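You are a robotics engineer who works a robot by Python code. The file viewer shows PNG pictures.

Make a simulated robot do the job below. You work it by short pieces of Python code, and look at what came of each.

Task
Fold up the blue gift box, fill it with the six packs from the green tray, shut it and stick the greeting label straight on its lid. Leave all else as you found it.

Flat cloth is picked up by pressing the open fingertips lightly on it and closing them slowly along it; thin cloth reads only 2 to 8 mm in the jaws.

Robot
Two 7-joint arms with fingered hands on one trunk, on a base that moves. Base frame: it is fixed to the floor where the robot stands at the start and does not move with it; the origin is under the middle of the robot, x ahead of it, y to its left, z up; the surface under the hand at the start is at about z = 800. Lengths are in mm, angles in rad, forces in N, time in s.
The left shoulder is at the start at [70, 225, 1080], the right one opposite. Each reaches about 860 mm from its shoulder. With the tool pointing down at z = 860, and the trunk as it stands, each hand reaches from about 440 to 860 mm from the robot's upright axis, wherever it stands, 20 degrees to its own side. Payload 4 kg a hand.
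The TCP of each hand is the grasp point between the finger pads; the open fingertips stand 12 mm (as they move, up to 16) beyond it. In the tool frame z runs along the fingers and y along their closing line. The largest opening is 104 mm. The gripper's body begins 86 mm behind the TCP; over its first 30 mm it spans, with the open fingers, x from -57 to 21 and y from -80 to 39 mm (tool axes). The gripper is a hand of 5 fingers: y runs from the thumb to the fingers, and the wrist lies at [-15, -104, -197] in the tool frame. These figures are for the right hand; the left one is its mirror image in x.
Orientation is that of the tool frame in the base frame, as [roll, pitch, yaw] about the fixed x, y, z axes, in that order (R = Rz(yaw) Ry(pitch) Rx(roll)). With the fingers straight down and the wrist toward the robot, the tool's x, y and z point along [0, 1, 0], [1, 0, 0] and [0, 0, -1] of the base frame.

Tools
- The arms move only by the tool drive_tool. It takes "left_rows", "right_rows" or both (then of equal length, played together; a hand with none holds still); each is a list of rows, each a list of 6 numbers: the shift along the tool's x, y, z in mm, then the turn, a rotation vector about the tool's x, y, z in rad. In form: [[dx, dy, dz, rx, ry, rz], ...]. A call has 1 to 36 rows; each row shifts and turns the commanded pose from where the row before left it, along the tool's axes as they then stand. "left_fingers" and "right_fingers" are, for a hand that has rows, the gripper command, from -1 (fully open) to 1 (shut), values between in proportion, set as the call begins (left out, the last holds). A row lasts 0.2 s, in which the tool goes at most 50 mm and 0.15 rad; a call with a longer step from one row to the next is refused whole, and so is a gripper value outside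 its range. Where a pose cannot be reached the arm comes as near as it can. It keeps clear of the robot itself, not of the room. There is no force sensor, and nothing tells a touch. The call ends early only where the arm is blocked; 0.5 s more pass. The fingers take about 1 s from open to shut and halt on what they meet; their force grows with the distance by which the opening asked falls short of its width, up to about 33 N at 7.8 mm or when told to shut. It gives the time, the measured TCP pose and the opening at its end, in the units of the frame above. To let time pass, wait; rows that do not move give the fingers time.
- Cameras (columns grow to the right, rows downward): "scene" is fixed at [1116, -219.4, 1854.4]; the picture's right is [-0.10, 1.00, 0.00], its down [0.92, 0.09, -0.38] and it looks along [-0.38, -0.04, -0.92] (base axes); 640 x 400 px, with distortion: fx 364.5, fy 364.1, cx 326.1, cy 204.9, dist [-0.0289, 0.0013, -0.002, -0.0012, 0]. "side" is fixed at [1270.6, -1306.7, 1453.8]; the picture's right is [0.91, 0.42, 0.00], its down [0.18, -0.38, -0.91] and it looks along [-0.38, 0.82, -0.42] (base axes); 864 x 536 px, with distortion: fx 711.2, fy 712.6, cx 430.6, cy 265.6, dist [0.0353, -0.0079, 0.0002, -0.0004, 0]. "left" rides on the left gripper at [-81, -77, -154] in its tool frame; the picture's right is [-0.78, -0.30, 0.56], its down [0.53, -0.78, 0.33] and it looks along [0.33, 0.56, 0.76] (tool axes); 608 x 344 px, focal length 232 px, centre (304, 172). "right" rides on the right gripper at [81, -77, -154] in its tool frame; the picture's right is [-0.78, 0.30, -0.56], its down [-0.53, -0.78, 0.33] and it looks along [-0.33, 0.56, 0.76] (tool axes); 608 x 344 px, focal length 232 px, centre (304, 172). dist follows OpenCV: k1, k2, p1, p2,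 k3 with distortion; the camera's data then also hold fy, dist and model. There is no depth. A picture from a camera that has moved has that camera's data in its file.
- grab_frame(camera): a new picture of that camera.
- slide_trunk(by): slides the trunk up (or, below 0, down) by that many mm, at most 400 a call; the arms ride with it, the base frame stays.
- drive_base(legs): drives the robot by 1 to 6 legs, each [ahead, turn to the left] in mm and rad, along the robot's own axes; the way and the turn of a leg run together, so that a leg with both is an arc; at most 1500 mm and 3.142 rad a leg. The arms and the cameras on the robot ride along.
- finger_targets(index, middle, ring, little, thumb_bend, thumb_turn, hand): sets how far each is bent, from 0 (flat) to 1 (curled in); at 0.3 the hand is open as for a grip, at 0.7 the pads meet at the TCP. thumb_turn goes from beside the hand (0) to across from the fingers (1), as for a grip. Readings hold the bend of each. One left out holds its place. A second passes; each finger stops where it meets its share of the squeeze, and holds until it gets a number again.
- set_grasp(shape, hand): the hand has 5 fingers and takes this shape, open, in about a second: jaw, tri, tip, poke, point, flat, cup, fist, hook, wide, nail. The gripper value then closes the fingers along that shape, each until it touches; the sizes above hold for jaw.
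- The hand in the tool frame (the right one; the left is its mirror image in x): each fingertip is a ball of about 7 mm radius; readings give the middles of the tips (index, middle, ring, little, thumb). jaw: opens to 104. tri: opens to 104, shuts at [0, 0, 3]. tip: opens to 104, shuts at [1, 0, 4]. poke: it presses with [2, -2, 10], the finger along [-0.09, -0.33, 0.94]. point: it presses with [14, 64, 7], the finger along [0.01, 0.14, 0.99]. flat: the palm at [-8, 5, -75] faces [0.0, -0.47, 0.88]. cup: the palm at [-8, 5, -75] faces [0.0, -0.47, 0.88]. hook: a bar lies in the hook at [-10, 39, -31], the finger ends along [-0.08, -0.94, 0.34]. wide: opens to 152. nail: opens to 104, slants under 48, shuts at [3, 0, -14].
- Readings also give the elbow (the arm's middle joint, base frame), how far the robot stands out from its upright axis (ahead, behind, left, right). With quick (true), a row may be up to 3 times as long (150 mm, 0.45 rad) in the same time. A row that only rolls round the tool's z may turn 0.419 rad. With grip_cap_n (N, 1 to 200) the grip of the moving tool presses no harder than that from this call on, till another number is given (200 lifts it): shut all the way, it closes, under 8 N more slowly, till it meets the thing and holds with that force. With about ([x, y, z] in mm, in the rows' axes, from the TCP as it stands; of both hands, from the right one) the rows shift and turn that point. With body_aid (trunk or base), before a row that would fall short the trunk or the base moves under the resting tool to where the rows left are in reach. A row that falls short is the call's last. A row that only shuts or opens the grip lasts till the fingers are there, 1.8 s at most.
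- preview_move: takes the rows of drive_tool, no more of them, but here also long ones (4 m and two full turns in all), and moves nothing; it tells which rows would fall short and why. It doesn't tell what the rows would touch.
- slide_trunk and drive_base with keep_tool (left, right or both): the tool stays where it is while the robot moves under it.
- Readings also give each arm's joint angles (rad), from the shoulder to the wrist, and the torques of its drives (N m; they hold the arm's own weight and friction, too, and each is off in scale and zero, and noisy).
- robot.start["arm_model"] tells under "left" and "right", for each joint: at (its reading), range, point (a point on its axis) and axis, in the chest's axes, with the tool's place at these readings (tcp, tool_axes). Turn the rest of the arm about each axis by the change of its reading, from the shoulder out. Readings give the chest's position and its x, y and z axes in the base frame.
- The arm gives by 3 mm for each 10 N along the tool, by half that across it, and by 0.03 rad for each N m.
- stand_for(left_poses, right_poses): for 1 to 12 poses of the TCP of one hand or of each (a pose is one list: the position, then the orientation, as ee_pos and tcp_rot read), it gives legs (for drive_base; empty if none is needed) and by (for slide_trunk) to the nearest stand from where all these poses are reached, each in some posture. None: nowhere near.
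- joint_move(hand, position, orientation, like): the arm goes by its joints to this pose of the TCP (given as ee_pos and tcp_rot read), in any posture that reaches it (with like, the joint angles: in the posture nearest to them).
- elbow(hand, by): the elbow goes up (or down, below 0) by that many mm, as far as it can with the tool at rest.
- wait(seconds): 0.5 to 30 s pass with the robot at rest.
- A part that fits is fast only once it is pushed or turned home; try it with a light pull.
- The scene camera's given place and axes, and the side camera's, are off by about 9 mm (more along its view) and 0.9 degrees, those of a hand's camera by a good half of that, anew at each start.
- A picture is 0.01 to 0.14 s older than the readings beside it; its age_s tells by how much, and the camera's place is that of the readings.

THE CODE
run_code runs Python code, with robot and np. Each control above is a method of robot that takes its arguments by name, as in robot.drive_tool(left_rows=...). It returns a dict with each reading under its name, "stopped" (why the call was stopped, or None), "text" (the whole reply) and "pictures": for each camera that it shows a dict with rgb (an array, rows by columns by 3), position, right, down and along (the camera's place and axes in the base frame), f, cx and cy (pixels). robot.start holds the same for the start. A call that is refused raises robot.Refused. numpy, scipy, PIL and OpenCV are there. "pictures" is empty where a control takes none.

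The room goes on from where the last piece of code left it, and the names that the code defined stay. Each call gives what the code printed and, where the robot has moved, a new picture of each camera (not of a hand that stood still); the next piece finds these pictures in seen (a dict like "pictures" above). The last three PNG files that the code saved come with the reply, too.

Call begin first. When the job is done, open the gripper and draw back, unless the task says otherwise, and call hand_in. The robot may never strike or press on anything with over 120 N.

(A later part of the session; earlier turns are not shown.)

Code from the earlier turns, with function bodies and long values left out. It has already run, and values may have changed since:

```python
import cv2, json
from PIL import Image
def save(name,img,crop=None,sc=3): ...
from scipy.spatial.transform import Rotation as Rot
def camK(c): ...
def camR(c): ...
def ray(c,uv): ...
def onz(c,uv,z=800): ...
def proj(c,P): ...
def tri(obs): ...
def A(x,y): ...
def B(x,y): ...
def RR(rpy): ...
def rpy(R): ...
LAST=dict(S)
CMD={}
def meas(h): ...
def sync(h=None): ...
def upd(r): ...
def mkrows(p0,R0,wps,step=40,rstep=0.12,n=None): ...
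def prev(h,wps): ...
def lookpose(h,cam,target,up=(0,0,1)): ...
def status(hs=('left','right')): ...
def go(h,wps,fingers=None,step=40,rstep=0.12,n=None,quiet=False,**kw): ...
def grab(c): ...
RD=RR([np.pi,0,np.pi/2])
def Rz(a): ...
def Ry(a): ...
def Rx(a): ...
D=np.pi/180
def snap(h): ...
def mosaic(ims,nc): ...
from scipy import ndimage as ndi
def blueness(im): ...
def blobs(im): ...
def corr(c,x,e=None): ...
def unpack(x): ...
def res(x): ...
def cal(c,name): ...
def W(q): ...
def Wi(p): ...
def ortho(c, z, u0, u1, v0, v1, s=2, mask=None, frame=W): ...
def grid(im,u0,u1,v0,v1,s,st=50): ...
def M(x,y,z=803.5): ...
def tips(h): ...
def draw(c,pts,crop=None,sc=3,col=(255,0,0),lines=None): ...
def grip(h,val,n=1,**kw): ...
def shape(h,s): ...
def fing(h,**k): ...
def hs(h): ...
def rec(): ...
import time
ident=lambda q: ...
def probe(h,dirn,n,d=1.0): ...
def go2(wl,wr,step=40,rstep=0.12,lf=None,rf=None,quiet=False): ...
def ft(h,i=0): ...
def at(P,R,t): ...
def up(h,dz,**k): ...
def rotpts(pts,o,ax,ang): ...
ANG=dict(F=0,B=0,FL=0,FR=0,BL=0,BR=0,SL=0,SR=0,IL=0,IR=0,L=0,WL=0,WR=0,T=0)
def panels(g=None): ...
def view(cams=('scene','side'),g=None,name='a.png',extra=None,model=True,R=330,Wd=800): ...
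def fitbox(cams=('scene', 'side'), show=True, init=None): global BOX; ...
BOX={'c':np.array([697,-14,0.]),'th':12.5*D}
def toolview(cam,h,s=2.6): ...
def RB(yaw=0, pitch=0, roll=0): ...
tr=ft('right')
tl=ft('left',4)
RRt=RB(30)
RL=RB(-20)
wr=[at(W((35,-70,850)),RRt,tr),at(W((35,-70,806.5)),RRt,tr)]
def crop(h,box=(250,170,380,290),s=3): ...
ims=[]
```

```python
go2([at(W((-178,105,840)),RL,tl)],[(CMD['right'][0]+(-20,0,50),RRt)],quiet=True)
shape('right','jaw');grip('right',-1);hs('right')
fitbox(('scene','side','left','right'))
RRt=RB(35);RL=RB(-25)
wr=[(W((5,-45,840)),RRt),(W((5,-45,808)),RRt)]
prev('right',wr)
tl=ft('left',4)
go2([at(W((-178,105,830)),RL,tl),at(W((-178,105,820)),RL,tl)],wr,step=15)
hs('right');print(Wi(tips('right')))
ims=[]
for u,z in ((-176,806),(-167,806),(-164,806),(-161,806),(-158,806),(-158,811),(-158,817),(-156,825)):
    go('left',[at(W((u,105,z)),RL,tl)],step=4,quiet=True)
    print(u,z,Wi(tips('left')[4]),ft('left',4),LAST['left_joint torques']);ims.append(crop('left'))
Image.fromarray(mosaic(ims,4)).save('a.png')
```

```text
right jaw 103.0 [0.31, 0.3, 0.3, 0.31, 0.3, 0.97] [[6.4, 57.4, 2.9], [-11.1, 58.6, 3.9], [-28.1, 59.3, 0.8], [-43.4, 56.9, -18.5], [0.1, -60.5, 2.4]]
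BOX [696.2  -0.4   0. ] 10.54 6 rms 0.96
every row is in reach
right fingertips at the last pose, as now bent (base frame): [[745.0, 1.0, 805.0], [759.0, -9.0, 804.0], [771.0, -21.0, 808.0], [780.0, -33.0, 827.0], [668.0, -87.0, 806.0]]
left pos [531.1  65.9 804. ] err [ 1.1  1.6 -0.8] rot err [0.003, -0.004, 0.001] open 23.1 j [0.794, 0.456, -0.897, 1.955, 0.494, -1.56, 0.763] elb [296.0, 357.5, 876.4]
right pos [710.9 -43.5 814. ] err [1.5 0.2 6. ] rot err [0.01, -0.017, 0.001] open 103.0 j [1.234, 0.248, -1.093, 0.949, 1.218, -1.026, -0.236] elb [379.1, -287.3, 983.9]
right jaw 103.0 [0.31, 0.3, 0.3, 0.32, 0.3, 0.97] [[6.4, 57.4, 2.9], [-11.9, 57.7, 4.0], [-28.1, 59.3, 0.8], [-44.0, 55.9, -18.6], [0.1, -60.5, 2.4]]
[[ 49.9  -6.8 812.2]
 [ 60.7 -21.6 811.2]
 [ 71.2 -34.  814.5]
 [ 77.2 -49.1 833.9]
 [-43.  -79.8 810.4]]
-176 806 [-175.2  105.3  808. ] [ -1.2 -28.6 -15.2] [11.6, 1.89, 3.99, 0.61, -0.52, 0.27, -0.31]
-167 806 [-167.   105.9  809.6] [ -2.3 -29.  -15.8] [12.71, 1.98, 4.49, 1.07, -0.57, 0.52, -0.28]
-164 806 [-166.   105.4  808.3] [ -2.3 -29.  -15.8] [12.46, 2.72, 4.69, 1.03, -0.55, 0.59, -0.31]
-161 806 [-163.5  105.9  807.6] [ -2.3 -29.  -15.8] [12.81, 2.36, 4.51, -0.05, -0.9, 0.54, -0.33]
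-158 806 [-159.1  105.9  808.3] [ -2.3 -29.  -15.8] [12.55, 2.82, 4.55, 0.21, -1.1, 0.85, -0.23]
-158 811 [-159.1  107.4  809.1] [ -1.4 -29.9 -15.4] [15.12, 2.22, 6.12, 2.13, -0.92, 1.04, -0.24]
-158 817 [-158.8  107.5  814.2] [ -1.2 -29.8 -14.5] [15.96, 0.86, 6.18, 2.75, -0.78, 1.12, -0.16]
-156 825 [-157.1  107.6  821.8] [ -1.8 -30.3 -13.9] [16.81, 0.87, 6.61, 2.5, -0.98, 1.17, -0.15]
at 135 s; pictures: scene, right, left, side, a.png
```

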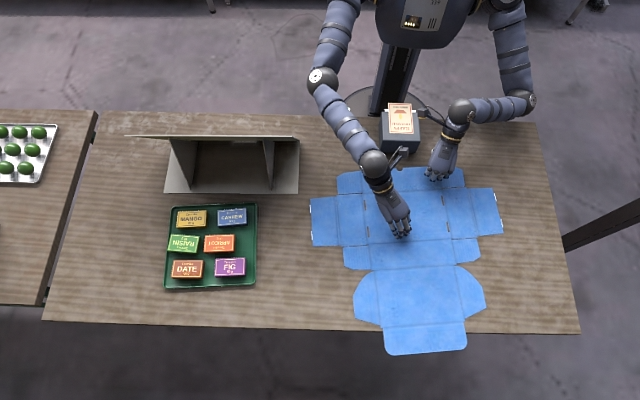

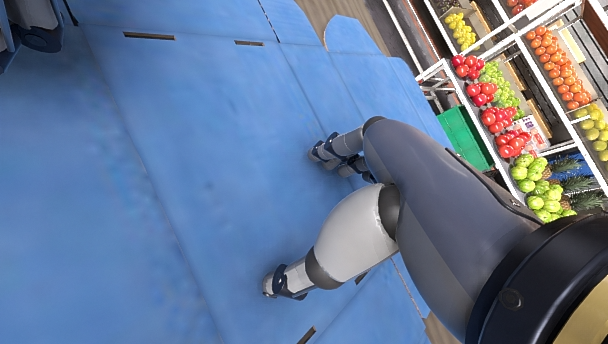

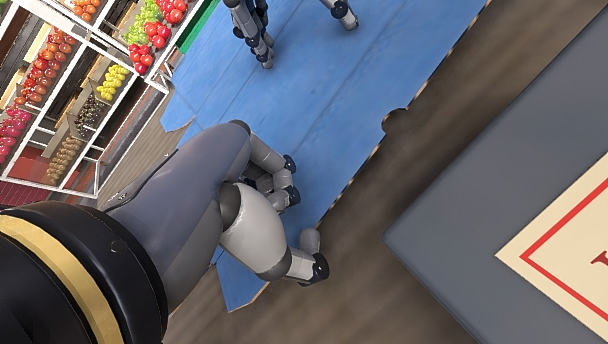

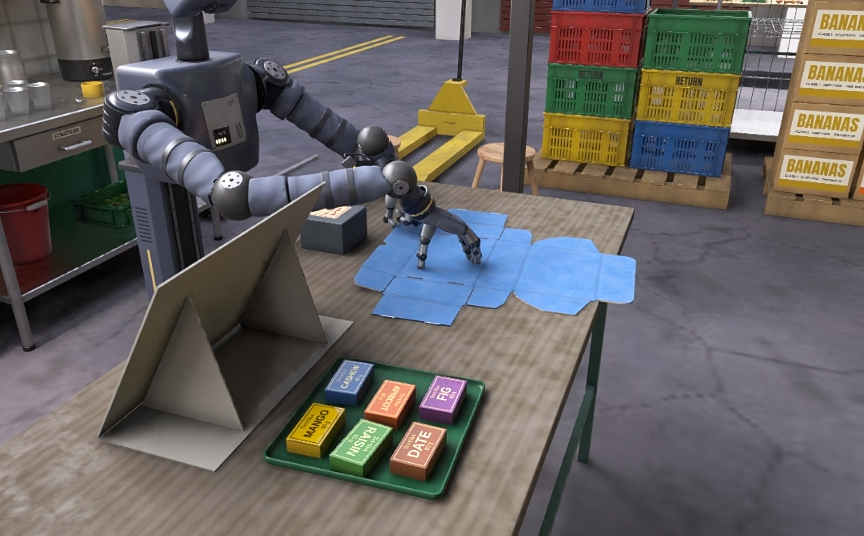

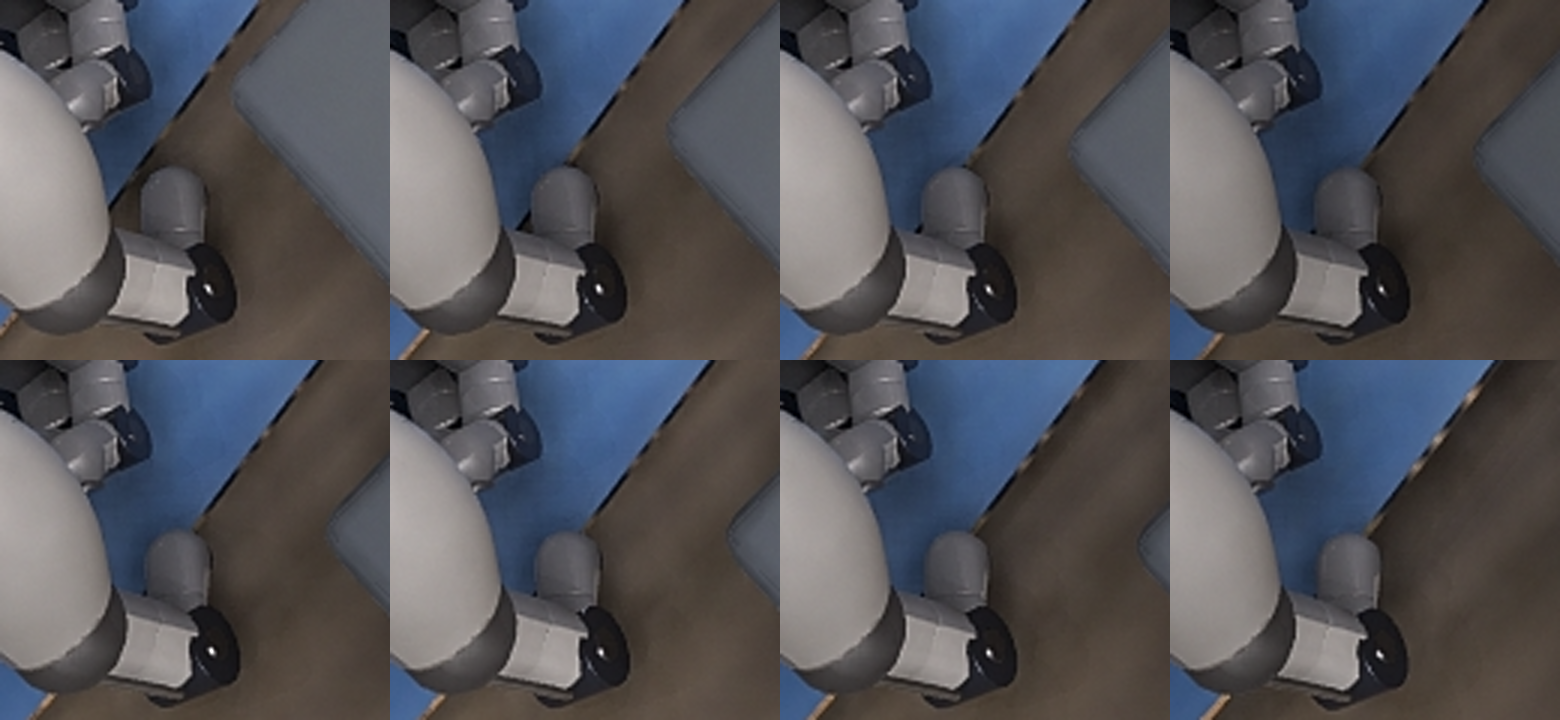

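```python
fitbox(('scene','side','right'))
q=Wi(tips('left')[4]);print(q)
v0=q[1]
def arcF(th,r=78,du=-5.5,dz=4.5,v=None): # thumb centre for the front wall at angle th
    return W((-81.5-r*np.cos(th*D)+du,v0 if v is None else v,802.5+r*np.sin(th*D)+dz))
print(Wi(arcF(12)))
go('left',[at(arcF(t,r=76),RL,tl) for t in (20,28,36,45)],step=8)
print(Wi(tips('left')[4]),ft('left',4),LAST['left_joint torques'])
view(('scene','side','left','right'),dict(F=45),Wd=700)
```

```text
BOX [699.7   1.7   0. ] 9.33 7 rms 2.19
[-163.1  102.8  821.8]
[-163.3  102.8  823.2]
left pos [572.8  76.6 844.7] err [ 0.6  2.3 -0.8] rot err [0.003, -0.004, 0.002] open 25.3 j [0.92, 0.435, -0.852, 1.834, 0.595, -1.567, 0.686] elb [322.4, 351.7, 906.6]
[-141.7  105.   858.1] [ -1.8 -30.4 -13.5] [17.82, 0.34, 7.02, 2.27, -1.02, 1.39, -0.15]
at 140 s; pictures: scene, left, side, a.png
```

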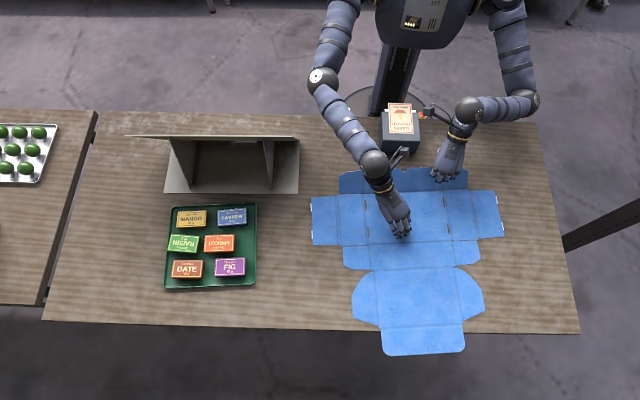

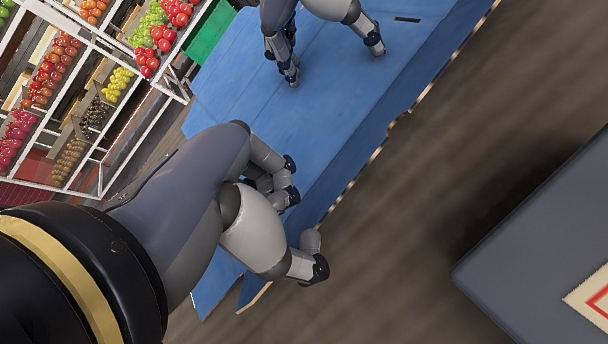

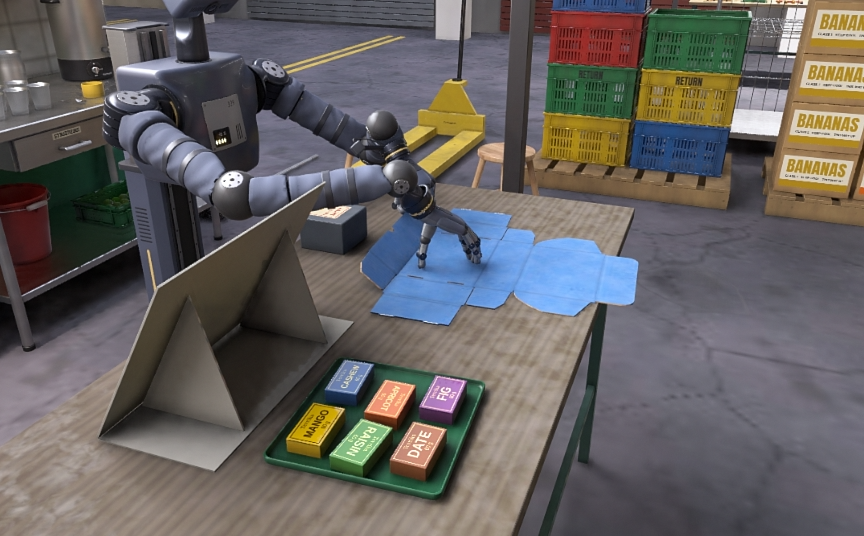

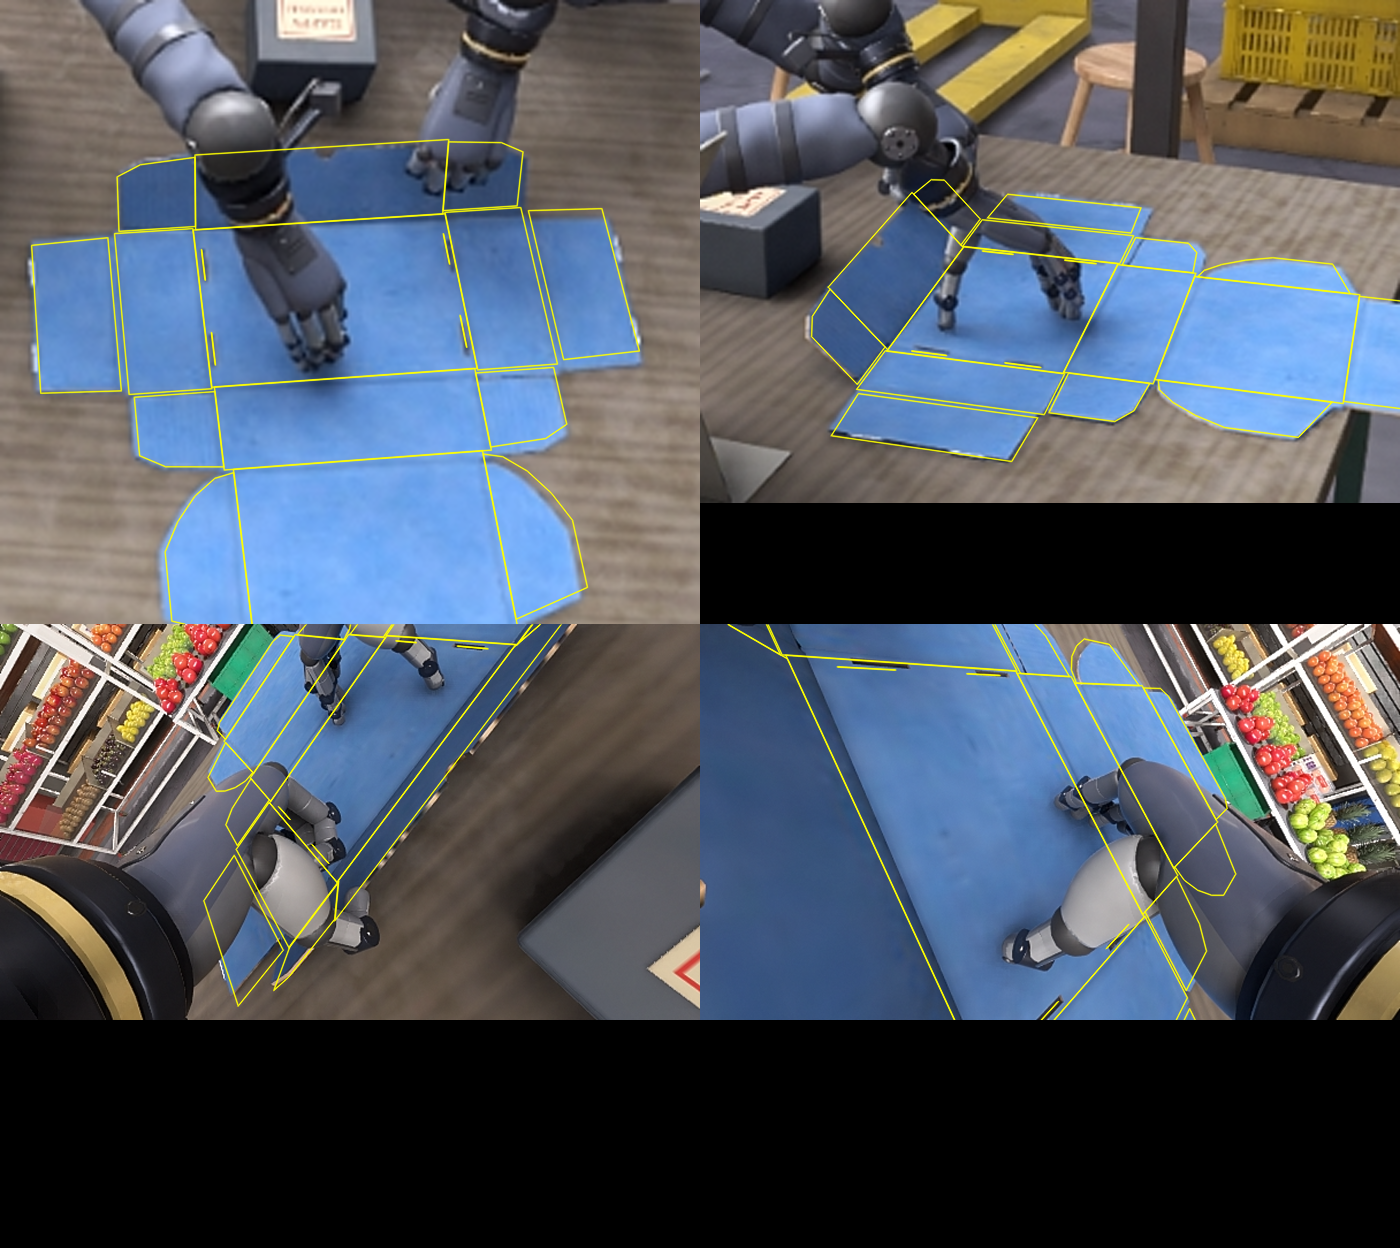

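```python
fitbox(('scene','side','right'))
def faceF(th,s,n,v): # point outside the front wall: s from the hinge, n off its face
    t=th*D; return W((-81.5-s*np.cos(t)-n*np.sin(t),v,802.5+s*np.sin(t)-n*np.cos(t)))
q=Wi(tips('left')[4]);print(q,np.hypot(q[0]+81.5,q[2]-802.5))
v0=100
go('left',[at(faceF(t,s,n,v0),RL,tl) for t,s,n in ((52,84,4),(62,82,7),(75,76,9),(88,70,9),(100,68,9))],step=8)
print(Wi(tips('left')[4]),ft('left',4),LAST['left_joint torques'])
view(('side','right'),dict(F=100),Wd=600,name='b.png',R=220)
go('left',[at(faceF(t,s,n,v0),RL,tl) for t,s,n in ((80,70,9),(60,72,9),(45,90,15),(45,115,15))],step=12)
fitbox(('scene','side','right'))
view(('side','right'),dict(F=70),Wd=600,R=220)
```

```text
BOX [703.9   3.8   0. ] 7.99 6 rms 1.05
[-148.6  100.2  858.1] 87.09451567164058
left pos [639.1  87.8 855.7] err [-1.1  1.9 -0.1] rot err [0.003, -0.004, 0.002] open 25.0 j [1.019, 0.372, -0.827, 1.559, 0.639, -1.466, 0.539] elb [342.8, 332.2, 928.3]
[-80.7 102.7 870.1] [ -1.  -30.1 -14.5] [17.99, 0.75, 5.84, 2.47, -0.79, 1.52, -0.1]
left pos [547.1  75.  856.3] err [ 0.9  2.3 -1.7] rot err [0.003, -0.004, 0.002] open 23.5 j [0.904, 0.438, -0.833, 1.936, 0.593, -1.649, 0.723] elb [317.4, 350.1, 902.9]
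few slots [(1, array([ 773.2, -115.8,  803. ]), 'scene')]
at 148 s; pictures: scene, right, left, side, b.png, a.png
```

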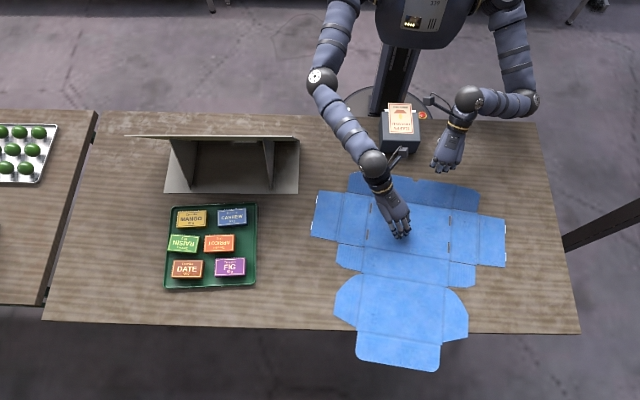

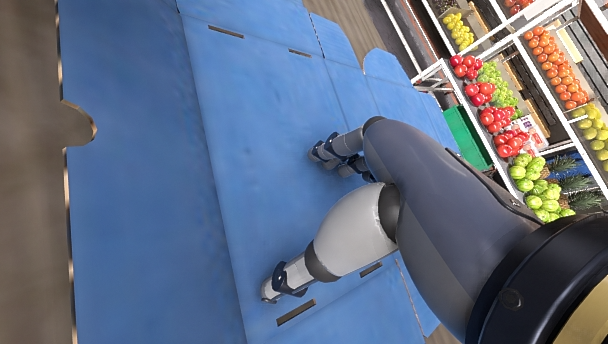

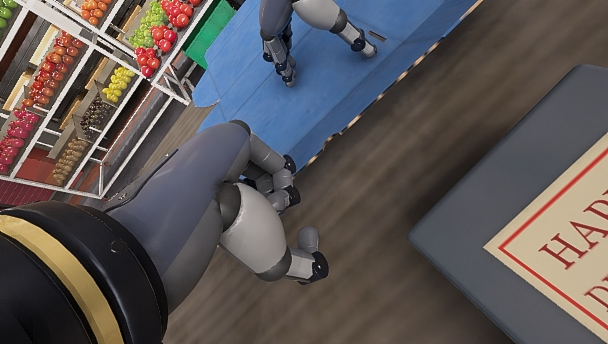

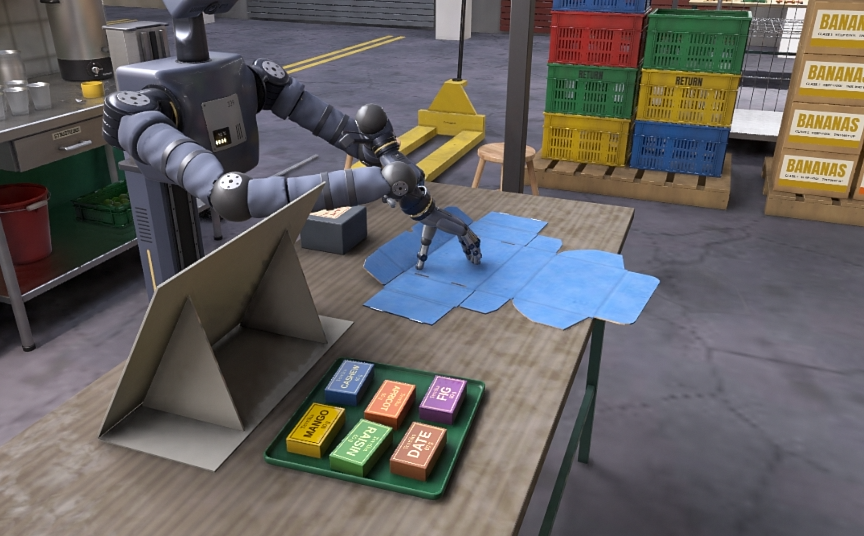

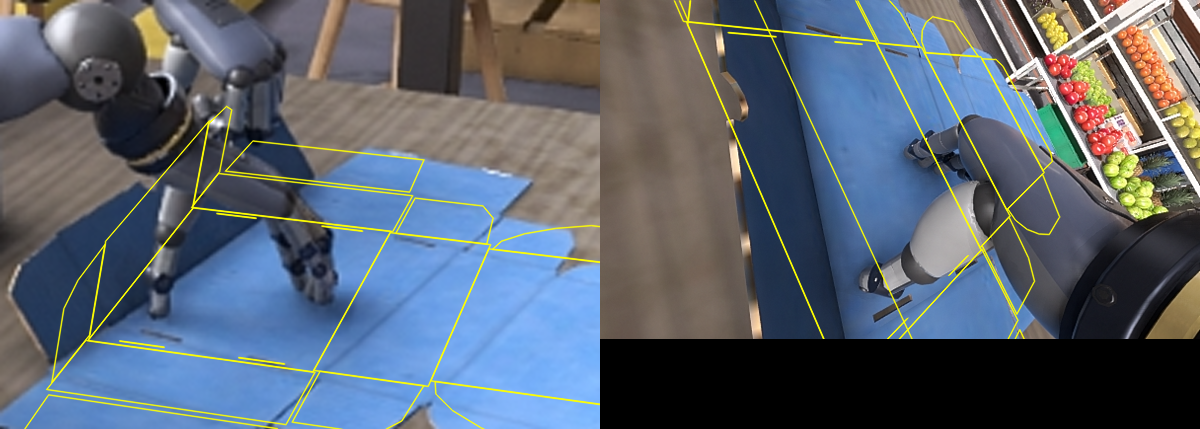

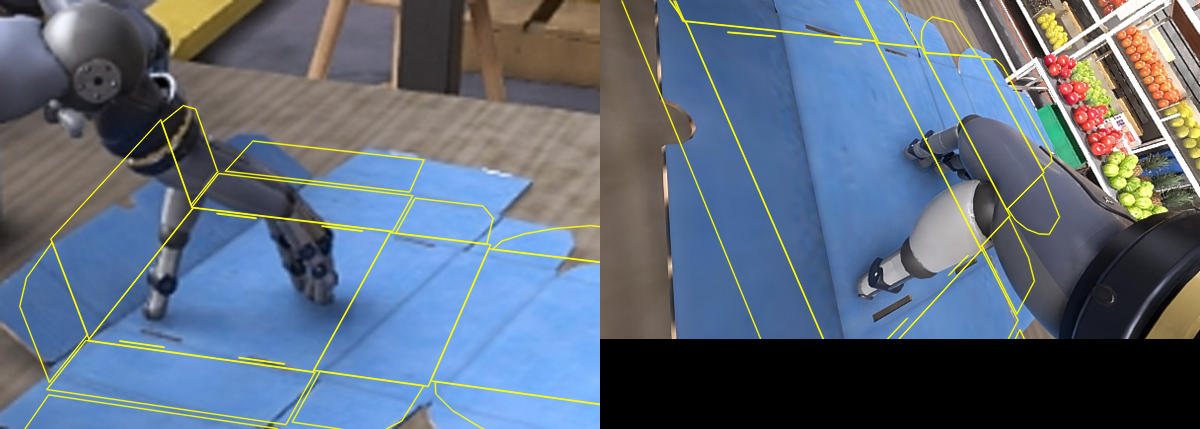

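```python
go2([(np.array([540,230,960.]),Rz(-20*D)@RD)],[(CMD['right'][0]+(0,0,130),CMD['right'][1])],quiet=True)
go('right',[(np.array([560,-170,980.]),Rz(25*D)@RD)],quiet=True)
upd(robot.slide_trunk(by=70));sync()
r=upd(robot.drive_base(legs=[[0,42*D],[150,0],[0,-42*D]]));sync()
print(LAST['robot x, y, heading'],LAST['chest position']);status()
def edgemaps(c,sig):
    f=c['rgb'].astype(np.float32);out=[]
    for ch in (blueness(c['rgb']).astype(np.float32)*250,np.log(f[...,2]+15)*60):
        g=cv2.GaussianBlur(ch,(0,0),sig)
        out.append((cv2.Sobel(g,cv2.CV_32F,1,0)/8*sig,cv2.Sobel(g,cv2.CV_32F,0,1)/8*sig))
    near=cv2.dilate(((blueness(c['rgb'])>0.2)).astype(np.uint8),np.ones((2*int(sig)+5,)*2,np.uint8)).astype(np.float32)
    return out,near
def fproj(c,Pw):
    q=(Pw-c['position'])@camR(c).T;z=np.maximum(q[:,2],1);x=q[:,0]/z;y=q[:,1]/z
    if 'dist' in c:
        k1,k2,p1,p2,k3=c['dist'];r2=x*x+y*y;f=1+k1*r2+k2*r2*r2
        x,y=x*f+2*p1*x*y+p2*(r2+2*x*x),y*f+p1*(r2+2*y*y)+2*p2*x*y
    return np.c_[x*c['f']+c['cx'],y*c.get('fy',c['f'])+c['cy']]
def samples(g,keys=None):
    A_=[];T_=[]
    for k,p in panels(g).items():
        if keys and k not in keys: continue
        for a,b in zip(p[:-1],p[1:]):
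            n=max(1,int(np.linalg.norm(b-a)/8));t=(np.arange(n)+.5)/n
            A_.append(a+np.outer(t,b-a));T_.append(np.tile((b-a)/np.linalg.norm(b-a),(n,1)))
    return np.vstack(A_),np.vstack(T_)
def score(cs,ems,x,g,keys=None):
    A_,T_=samples(g,keys);Rm=Rz(x[2]);A_=A_@Rm.T+(x[0],x[1],0);T_=T_@Rm.T;s=0
    for c,(em,near) in zip(cs,ems):
        u=fproj(c,A_);t=fproj(c,A_+T_)-u;t/=np.linalg.norm(t,axis=1,keepdims=True)+1e-9
        I=lambda m:ndi.map_coordinates(m,[u[:,1],u[:,0]],order=1)
        e=sum(np.abs(I(gx)*t[:,1]-I(gy)*t[:,0]) for gx,gy in em)
        s+=(np.tanh(e/20)*I(near)).sum()
    return s
from scipy.optimize import minimize
def fit(free=(),cams=('scene','side'),pose=True,keys=None,sigs=(3,1.5,0.8)):
    global BOX
    cs=[cal(grab(n),n) for n in cams]
    x=np.array([*BOX['c'][:2],BOX['th']/D*3]+[ANG[k] for k in free],float)
    for sig in sigs:
        ems=[edgemaps(c,sig) for c in cs];x00=x.copy()
        def f(y):
            p=y if pose else x00
            return -score(cs,ems,(p[0],p[1],p[2]/3*D),dict(zip(free,y[3:])),keys)
        sim=np.vstack([x]+[x+np.eye(len(x))[i]*sig*2 for i in range(len(x))])
        r=minimize(f,x,method='Nelder-Mead',options=dict(initial_simplex=sim,xatol=.3,fatol=.1,maxfev=500));x=r.x
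        if not pose: x[:3]=x00[:3]
    BOX={'c':np.array([x[0],x[1],0]),'th':x[2]/3*D};ANG.update(dict(zip(free,np.round(x[3:],1))))
    print('BOX',BOX['c'][:2],round(BOX['th']/D,2),{k:float(ANG[k]) for k in free},round(-r.fun))
BOX={'c':np.array([735,5,0.]),'th':-5*D};ANG['F']=35
t=time.time();fit(('F',));print(time.time()-t)
view(Wd=700)
```

```text
[112.2, 104.4, -0.002] [112.4, 104.6, 1147.2]
left pos [ 652.7  334.2 1029.1] err [0. 0. 0.] rot err [0.0, 0.0, 0.0] open 23.5 j [0.988, 0.799, -0.522, 1.963, 1.063, -1.676, 0.4] elb [389.5, 558.0, 1029.9]
right pos [ 673.2  -66.4 1049.4] err [0. 0. 0.] rot err [0.0, 0.0, 0.0] open 100.6 j [1.381, 0.817, -1.004, 1.864, 1.229, -1.457, 0.513] elb [419.9, -353.6, 1112.8]
BOX [738.4  10.8] -4.37 {'F': 32.2} 508
4.360409259796143
at 158 s; pictures: scene, right, left, side, a.png
```

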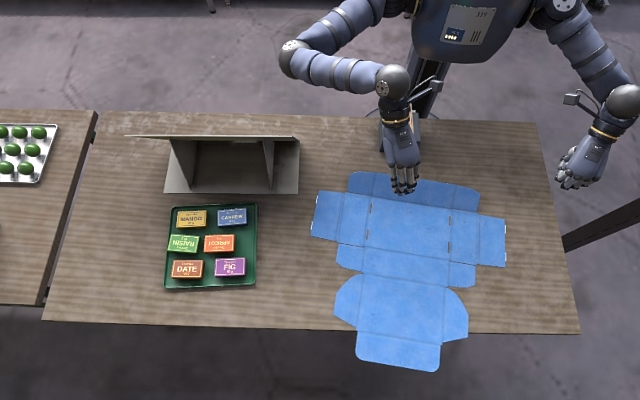

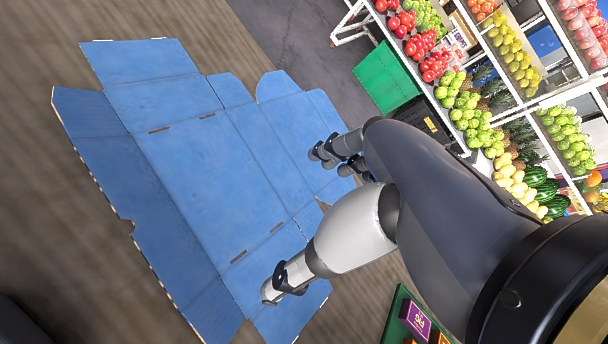

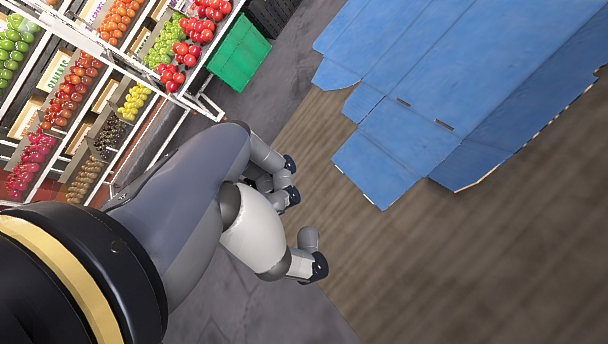

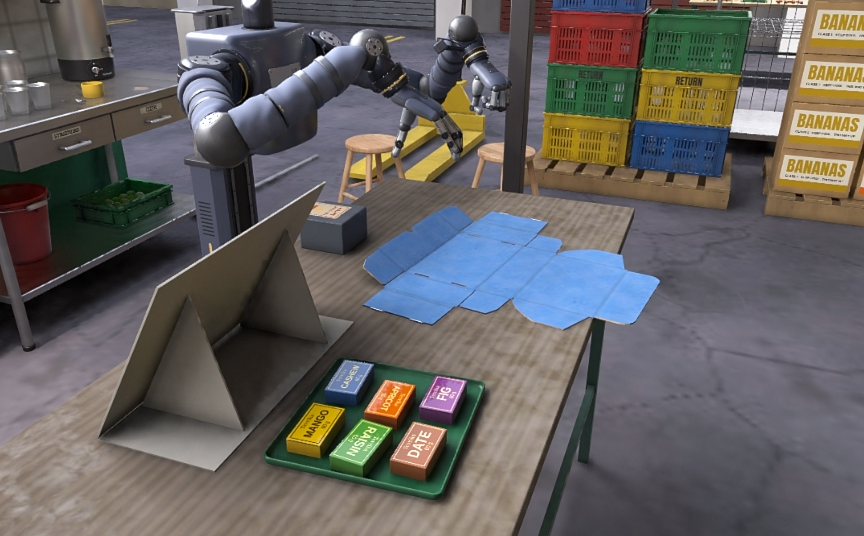

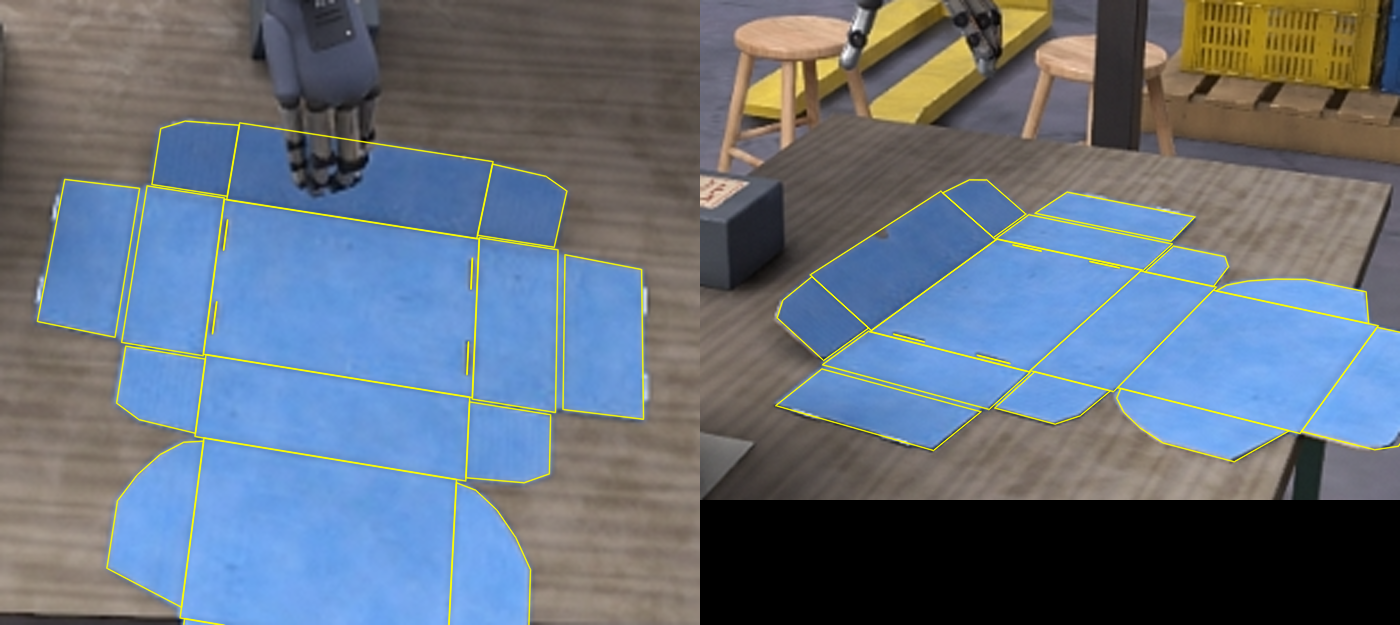

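```python
def chain(b,t,L,bulge,k=0.9):
    b=np.array(b,float);t=np.array(t,float);d=np.linalg.norm(t-b)
    qs=np.linspace(0,1.9,60)
    ends=np.stack([L[0]+L[1]*np.cos(qs)+L[2]*np.cos(qs*(1+k)),L[1]*np.sin(qs)+L[2]*np.sin(qs*(1+k))],1)
    i=np.abs(np.linalg.norm(ends,axis=1)-d).argmin();q=qs[i];a=-np.arctan2(ends[i,1],ends[i,0])
    e1=(t-b)/d;e2=np.cross(np.array(bulge,float),e1);e2/=np.linalg.norm(e2)
    p1=b+L[0]*(np.cos(a)*e1+np.sin(a)*e2);p2=p1+L[1]*(np.cos(a+q)*e1+np.sin(a+q)*e2)
    return [b,p1,p2,t]
def handsph(h,tp=None):
    tp=np.array(LAST[h+'_fingertips'] if tp is None else tp,float);m=np.array([1 if h=='right' else -1,1,1.]);tp=tp*m;S_=[];N_=[]
    def seg(a,b,r0,r1,n,nm):
        for t in np.linspace(0,1,n): S_.append([*(np.array(a)*(1-t)+np.array(b)*t),r0*(1-t)+r1*t]);N_.append(nm)
    for i,b in enumerate([(12,32,-79),(-10,35,-77),(-30,31,-79),(-48,24,-82)]):
        c=chain(b,tp[i],(45,25,19),(1,0,0));nm='imrl'[i]
        seg(c[0],c[1],11,10,5,nm+'1');seg(c[1],c[2],10,9,3,nm+'2');seg(c[2],c[3],9,7,3,nm+'3')
        seg((b[0]*.8-3,-45,-116),b,15,13,6,'palm')
    c=chain((6,-25,-98),tp[4],(48,32,21),(-1,0,0),k=2.0)
    seg(c[0],(c[0]+c[1])/2,13,17,3,'t1');seg((c[0]+c[1])/2,c[1],17,11,3,'t1');seg(c[1],c[2],10,9,4,'t2');seg(c[2],c[3],9,7,3,'t3')
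    seg((-15,-60,-138),(-15,-104,-197),33,45,4,'wrist');seg((85,-83,-163),(81,-77,-154),21,18,2,'cam');seg((81,-80,-160),(10,-65,-145),8,8,6,'camarm')
    S_=np.array(S_);S_[:,:3]*=m;return S_,N_
def hworld(h,pose,tp=None):
    S_,N_=handsph(h,tp);return pose[0]+S_[:,:3]@pose[1].T,S_[:,3],N_
def polydist(Pt,poly):
    poly=poly[:-1];n=np.cross(poly[1]-poly[0],poly[2]-poly[1]);n/=np.linalg.norm(n)
    ins=np.ones(len(Pt),bool);dm=np.full(len(Pt),1e9)
    for a,b in zip(poly,np.roll(poly,-1,0)):
        e=b-a;ins&=(np.cross(e,Pt-a)@n>=0);t=np.clip((Pt-a)@e/(e@e),0,1);dm=np.minimum(dm,np.linalg.norm(Pt-a-np.outer(t,e),axis=1))
    return np.where(ins,np.abs((Pt-poly[0])@n),dm)
BOARD=np.array([(615,-338,1064),(467,-357,801),(505,-778,801),(658,-760,1068),(615,-338,1064)],float)
def clear(h,pose,g=None,other=None,tp=None,lim=8,otp=None):
    Pt,r,N_=hworld(h,pose,tp);out={}
    def add(k,d):
        for i in np.argsort(d):
            if d[i]<lim: out.setdefault(k+':'+N_[i],round(float(d[i])))
    for k,p in panels(g).items():
        if k[0]!='s': add(k,polydist(Pt,W(p))-r-1.3)
    add('tab',Pt[:,2]-r-800);add('board',polydist(Pt,BOARD)-r-15)
    add('block',np.linalg.norm(np.maximum(np.abs(Pt-(410,-35,838))-(78,66,40),0),axis=1)-r)
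    if other is not None:
        o='left' if h=='right' else 'right';Q,rq,Nq=hworld(o,other,otp)
        d=np.linalg.norm(Pt[:,None]-Q[None],axis=2)-r[:,None]-rq[None];i,j=np.unravel_index(d.argmin(),d.shape)
        out['hands '+N_[i]+'-'+Nq[j]]=round(float(d.min()))
    return out
RRt=RB(70);RL=RB(-20);hold=(W((22,-45,804.5)),RRt)
print(clear('right',hold,dict(F=122)))
tl=ft('left',4);v0=55
path=[(32,100,9),(32,85,9),(32,70,9)]+[(t,70,9) for t in (45,60,75,90,105,122)]
for t,s,n in path: print(t,clear('left',at(faceF(t,s,n,v0),RL,tl),dict(F=t),hold))
prev('right',[(hold[0]+(0,0,60),RRt),hold]);prev('left',[at(faceF(t,s,n,v0),RL,tl) for t,s,n in path])
```

```text
{'base:i3': -7, 'base:t3': -7, 'base:r3': -7, 'base:m3': -6, 'base:m2': 6, 'base:i2': 8, 'B:r3': 5, 'tab:m3': -7, 'tab:i3': -5, 'tab:t3': -4, 'tab:r3': -3}
32 {'hands palm-cam': 98}
32 {'F:t3': 3, 'hands palm-cam': 98}
32 {'F:t3': 1, 'F:t2': 6, 'hands palm-palm': 91}
45 {'F:t3': 1, 'hands palm-palm': 86}
60 {'F:t3': 1, 'hands m1-palm': 79}
75 {'F:t3': 1, 'hands m1-palm': 67}
90 {'F:t3': 1, 'hands m1-palm': 55}
105 {'F:t3': 1, 'hands i1-palm': 41}
122 {'F:t3': 1, 'hands i1-palm': 27}
every row is in reach
right fingertips at the last pose, as now bent (base frame): [[775.0, 18.0, 802.0], [791.0, 13.0, 801.0], [807.0, 6.0, 805.0], [819.0, -3.0, 824.0], [732.0, -91.0, 804.0]]
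every row is in reach
left fingertips at the last pose, as now bent (base frame): [[706.0, 59.0, 900.0], [719.0, 69.0, 898.0], [723.0, 85.0, 906.0], [727.0, 96.0, 912.0], [692.0, 70.0, 866.0]]
at 158 s; pictures: scene, side
```

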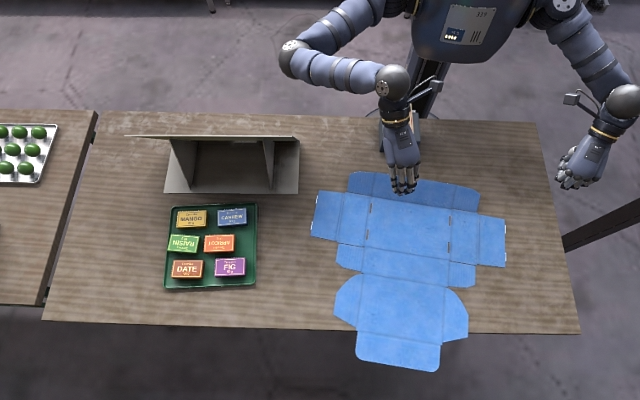

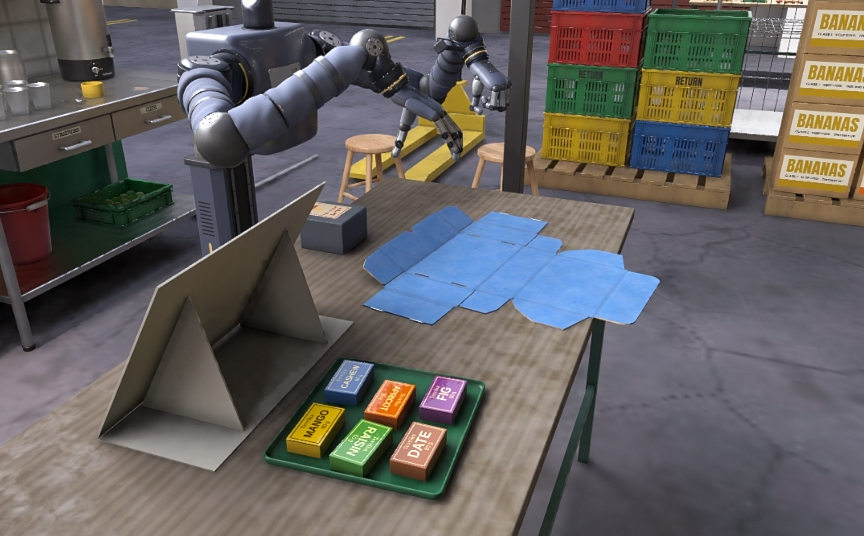

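```python
def armclear(h='right'):
    p,R=meas(h);w=p+R@np.array([-15 if h=='right' else 15,-104,-197]);e=np.array(LAST[h+'_elbow'])
    Pt=e+np.outer(np.linspace(0,1,12),w-e);return round(float(polydist(Pt,BOARD).min()-50))
def status(hs=('left','right')):
    for h in hs:
        p,R=meas(h);pc,Rc=CMD[h]
        print(h[0].upper(),Wi(p),'err',(p-pc)@Rz(BOX['th']),np.round(Rot.from_matrix(R@Rc.T).as_rotvec()/D,1),'j',np.array(LAST[h+'_joint angles']),'elb',np.round(LAST[h+'_elbow']),('board %d'%armclear()) if h=='right' else '')
go2([at(faceF(32,125,9,v0)+(0,0,50),RL,tl)],[(hold[0]+(0,0,100),RRt)])
go2([at(faceF(32,110,9,v0),RL,tl),None],[(hold[0]+(0,0,20),RRt),hold],step=15)
go('left',[at(faceF(t,s,n,v0),RL,tl) for t,s,n in path],step=10)
ANG['F']=118;fit(('F',),('scene','side','right'),sigs=(2,1))
view(('side','right'),Wd=600,name='b.png',R=220)
go('left',[at(faceF(t,s,n,v0),RL,tl) for t,s,n in ((105,70,9),(90,70,9),(70,72,9),(70,80,30))],step=12)
ANG['F']=88;fit(('F',),('scene','side','right'),sigs=(2,1))
view(('side','right'),Wd=600,R=220)
```

```text
L [-163.2   46.7  896.8] err [1.3 0.1 0.7] [0. 0. 0.] j [ 0.9  0.3 -1.   2.   0.5 -1.7  0.8] elb [434. 392. 946.] 
R [ 22.3 -47.1 904.8] err [ 0.3 -2.1  0.3] [0.1 0.  0.1] j [ 1.2  0.6 -1.   1.2  1.5 -1.2 -0.6] elb [ 459. -278. 1050.] board 73
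L [-150.    44.9  837.2] err [ 1.7 -1.7 -1. ] [ 0.1 -0.1  0. ] j [ 0.8  0.3 -1.1  1.9  0.4 -1.5  0.8] elb [417. 403. 930.] 
R [ 22.9 -46.  814.3] err [ 0.9 -1.   9.8] [ 1.3 -0.8  0.1] j [ 1.1  0.5 -1.   1.1  1.5 -1.1 -0.8] elb [ 443. -272. 1011.] board 71
L [-23.6  46.2 850.8] err [ 0.6 -0.4 -0.8] [-0.1 -0.   0.1] j [ 1.   0.2 -1.   1.4  0.5 -1.3  0.6] elb [461. 363. 970.] 
BOX [738.4  14.5] -5.43 {'F': 123.5} 693
L [-106.9   47.8  852. ] err [ 2.2  0.7 -0.4] [-0.  -0.2  0.1] j [ 0.9  0.3 -1.   1.8  0.5 -1.5  0.7] elb [431. 400. 946.] 
BOX [742.4  14.4] -5.39 {'F': 69.7} 689
at 173 s; pictures: scene, right, left, side, b.png, a.png
```

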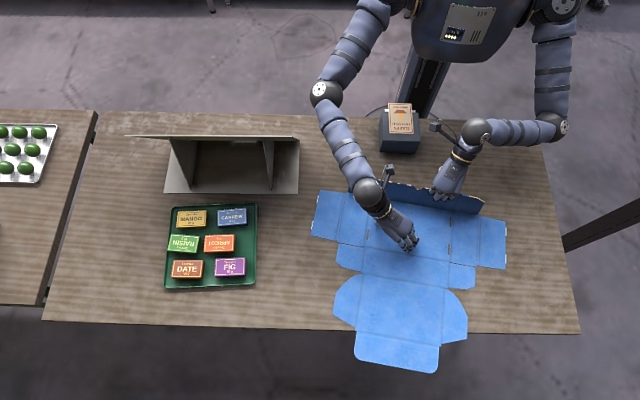

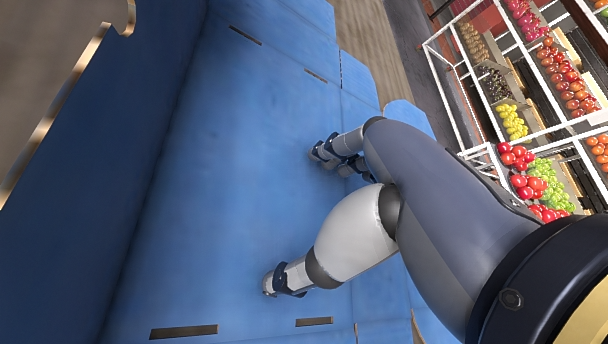

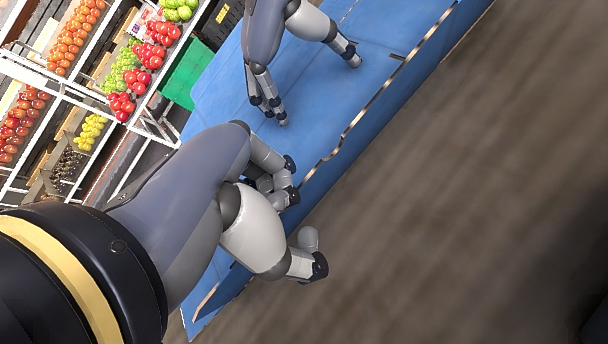

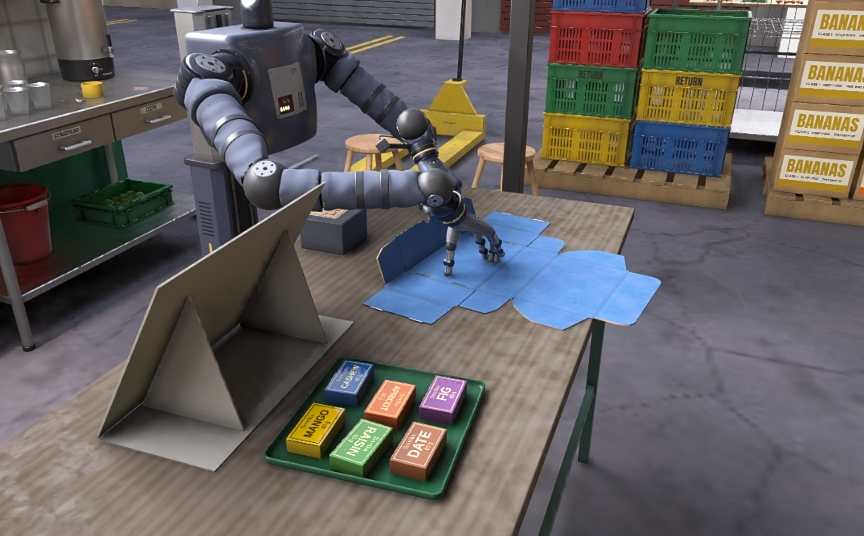

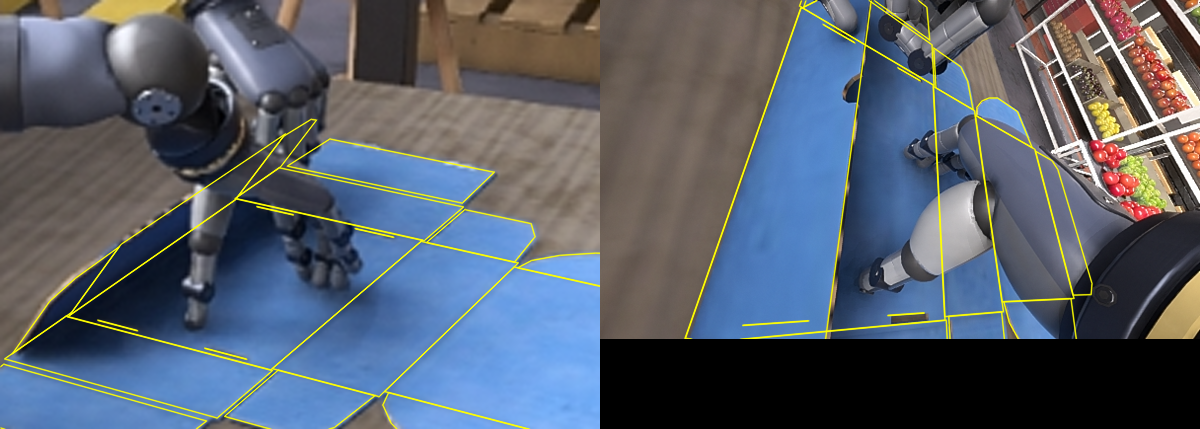

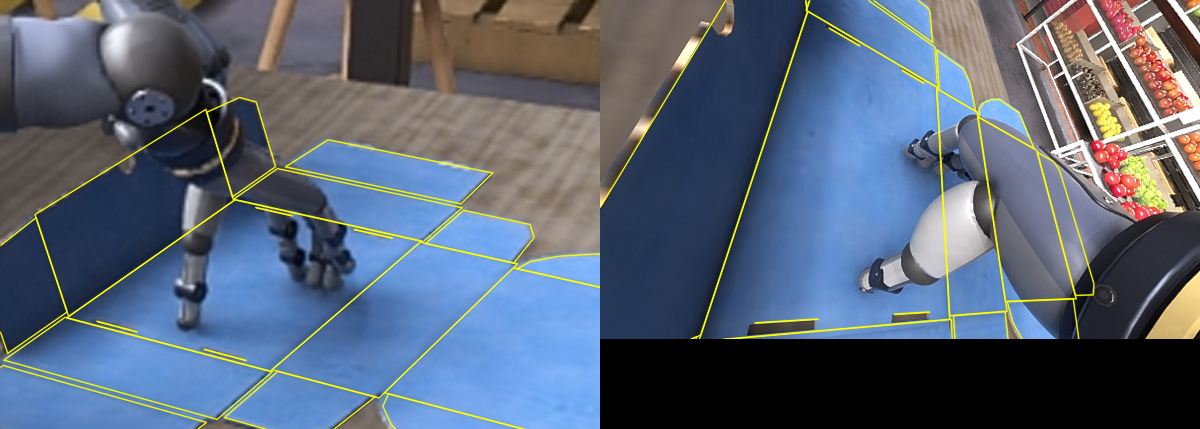

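```python
up('right',25,quiet=True)
RRt=RB(82);hold=(W((30,-65,805)),RRt);v0=85;RL=RB(-25)
print(clear('right',hold,dict(F=160)))
path=[(68,72,14)]+[(t,70,9) for t in (75,90,105,120,135,147,157)]
for t,s,n in path[-3:]: print(t,clear('left',at(faceF(t,s,n,v0),RL,tl),dict(F=t),hold))
go2([at(faceF(68,78,25,v0),RL,tl),None],[(hold[0]+(0,0,25),RRt),hold],step=15)
go('left',[at(faceF(t,s,n,v0),RL,tl) for t,s,n in path],step=10)
print(LAST['left_joint torques'])
view(('side','right'),dict(F=157),Wd=600,name='b.png',R=220)
go('left',[at(faceF(t,s,n,v0),RL,tl) for t,s,n in ((140,70,9),(120,70,9),(100,70,9),(80,70,12),(75,80,30))],step=12)
ANG['F']=88;fit(('F',),('scene','side','right'),sigs=(3,2,1))
view(('side','right'),Wd=600,R=220)
```

```text
{'base:i3': -8, 'base:t3': -8, 'base:m3': -7, 'base:r3': -7, 'base:m2': 6, 'B:r3': 7, 'SR:t3': -4, 'tab:m3': -6, 'tab:i3': -5, 'tab:t3': -4, 'tab:r3': -3}
135 {'F:t3': 1, 'hands i1-i1': 59}
147 {'F:t3': 1, 'hands i1-i1': 52}
157 {'F:t3': 1, 'hands i1-i1': 49}
L [-104.1   74.4  849.9] err [ 2.8  0.2 -0.6] [ 0.2 -0.  -0.1] j [ 0.9  0.4 -1.   1.8  0.6 -1.4  0.6] elb [428. 428. 952.] 
R [ 30.9 -65.5 813.4] err [ 0.9 -0.5  8.4] [ 1.1 -0.4 -0.2] j [ 1.1  0.5 -1.   0.9  1.6 -1.2 -1.1] elb [ 457. -249. 1018.] board 75
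L [  5.2  72.6 838.6] err [-1.2 -1.6 15.5] [ 0.1 -0.1 -0.1] j [ 1.   0.2 -1.   1.3  0.7 -1.2  0.3] elb [464. 373. 981.] 
[8.04, 0.89, -0.21, -4.12, -1.11, 1.19, -0.4]
L [-102.2   73.8  856.5] err [ 2.1 -0.4 -0.5] [ 0.1 -0.1 -0.1] j [ 0.9  0.3 -1.   1.8  0.6 -1.4  0.6] elb [432. 425. 956.] 
BOX [750.9  13.1] -8.71 {'F': 86.5} 717
at 185 s; pictures: scene, right, left, side, b.png, a.png
```

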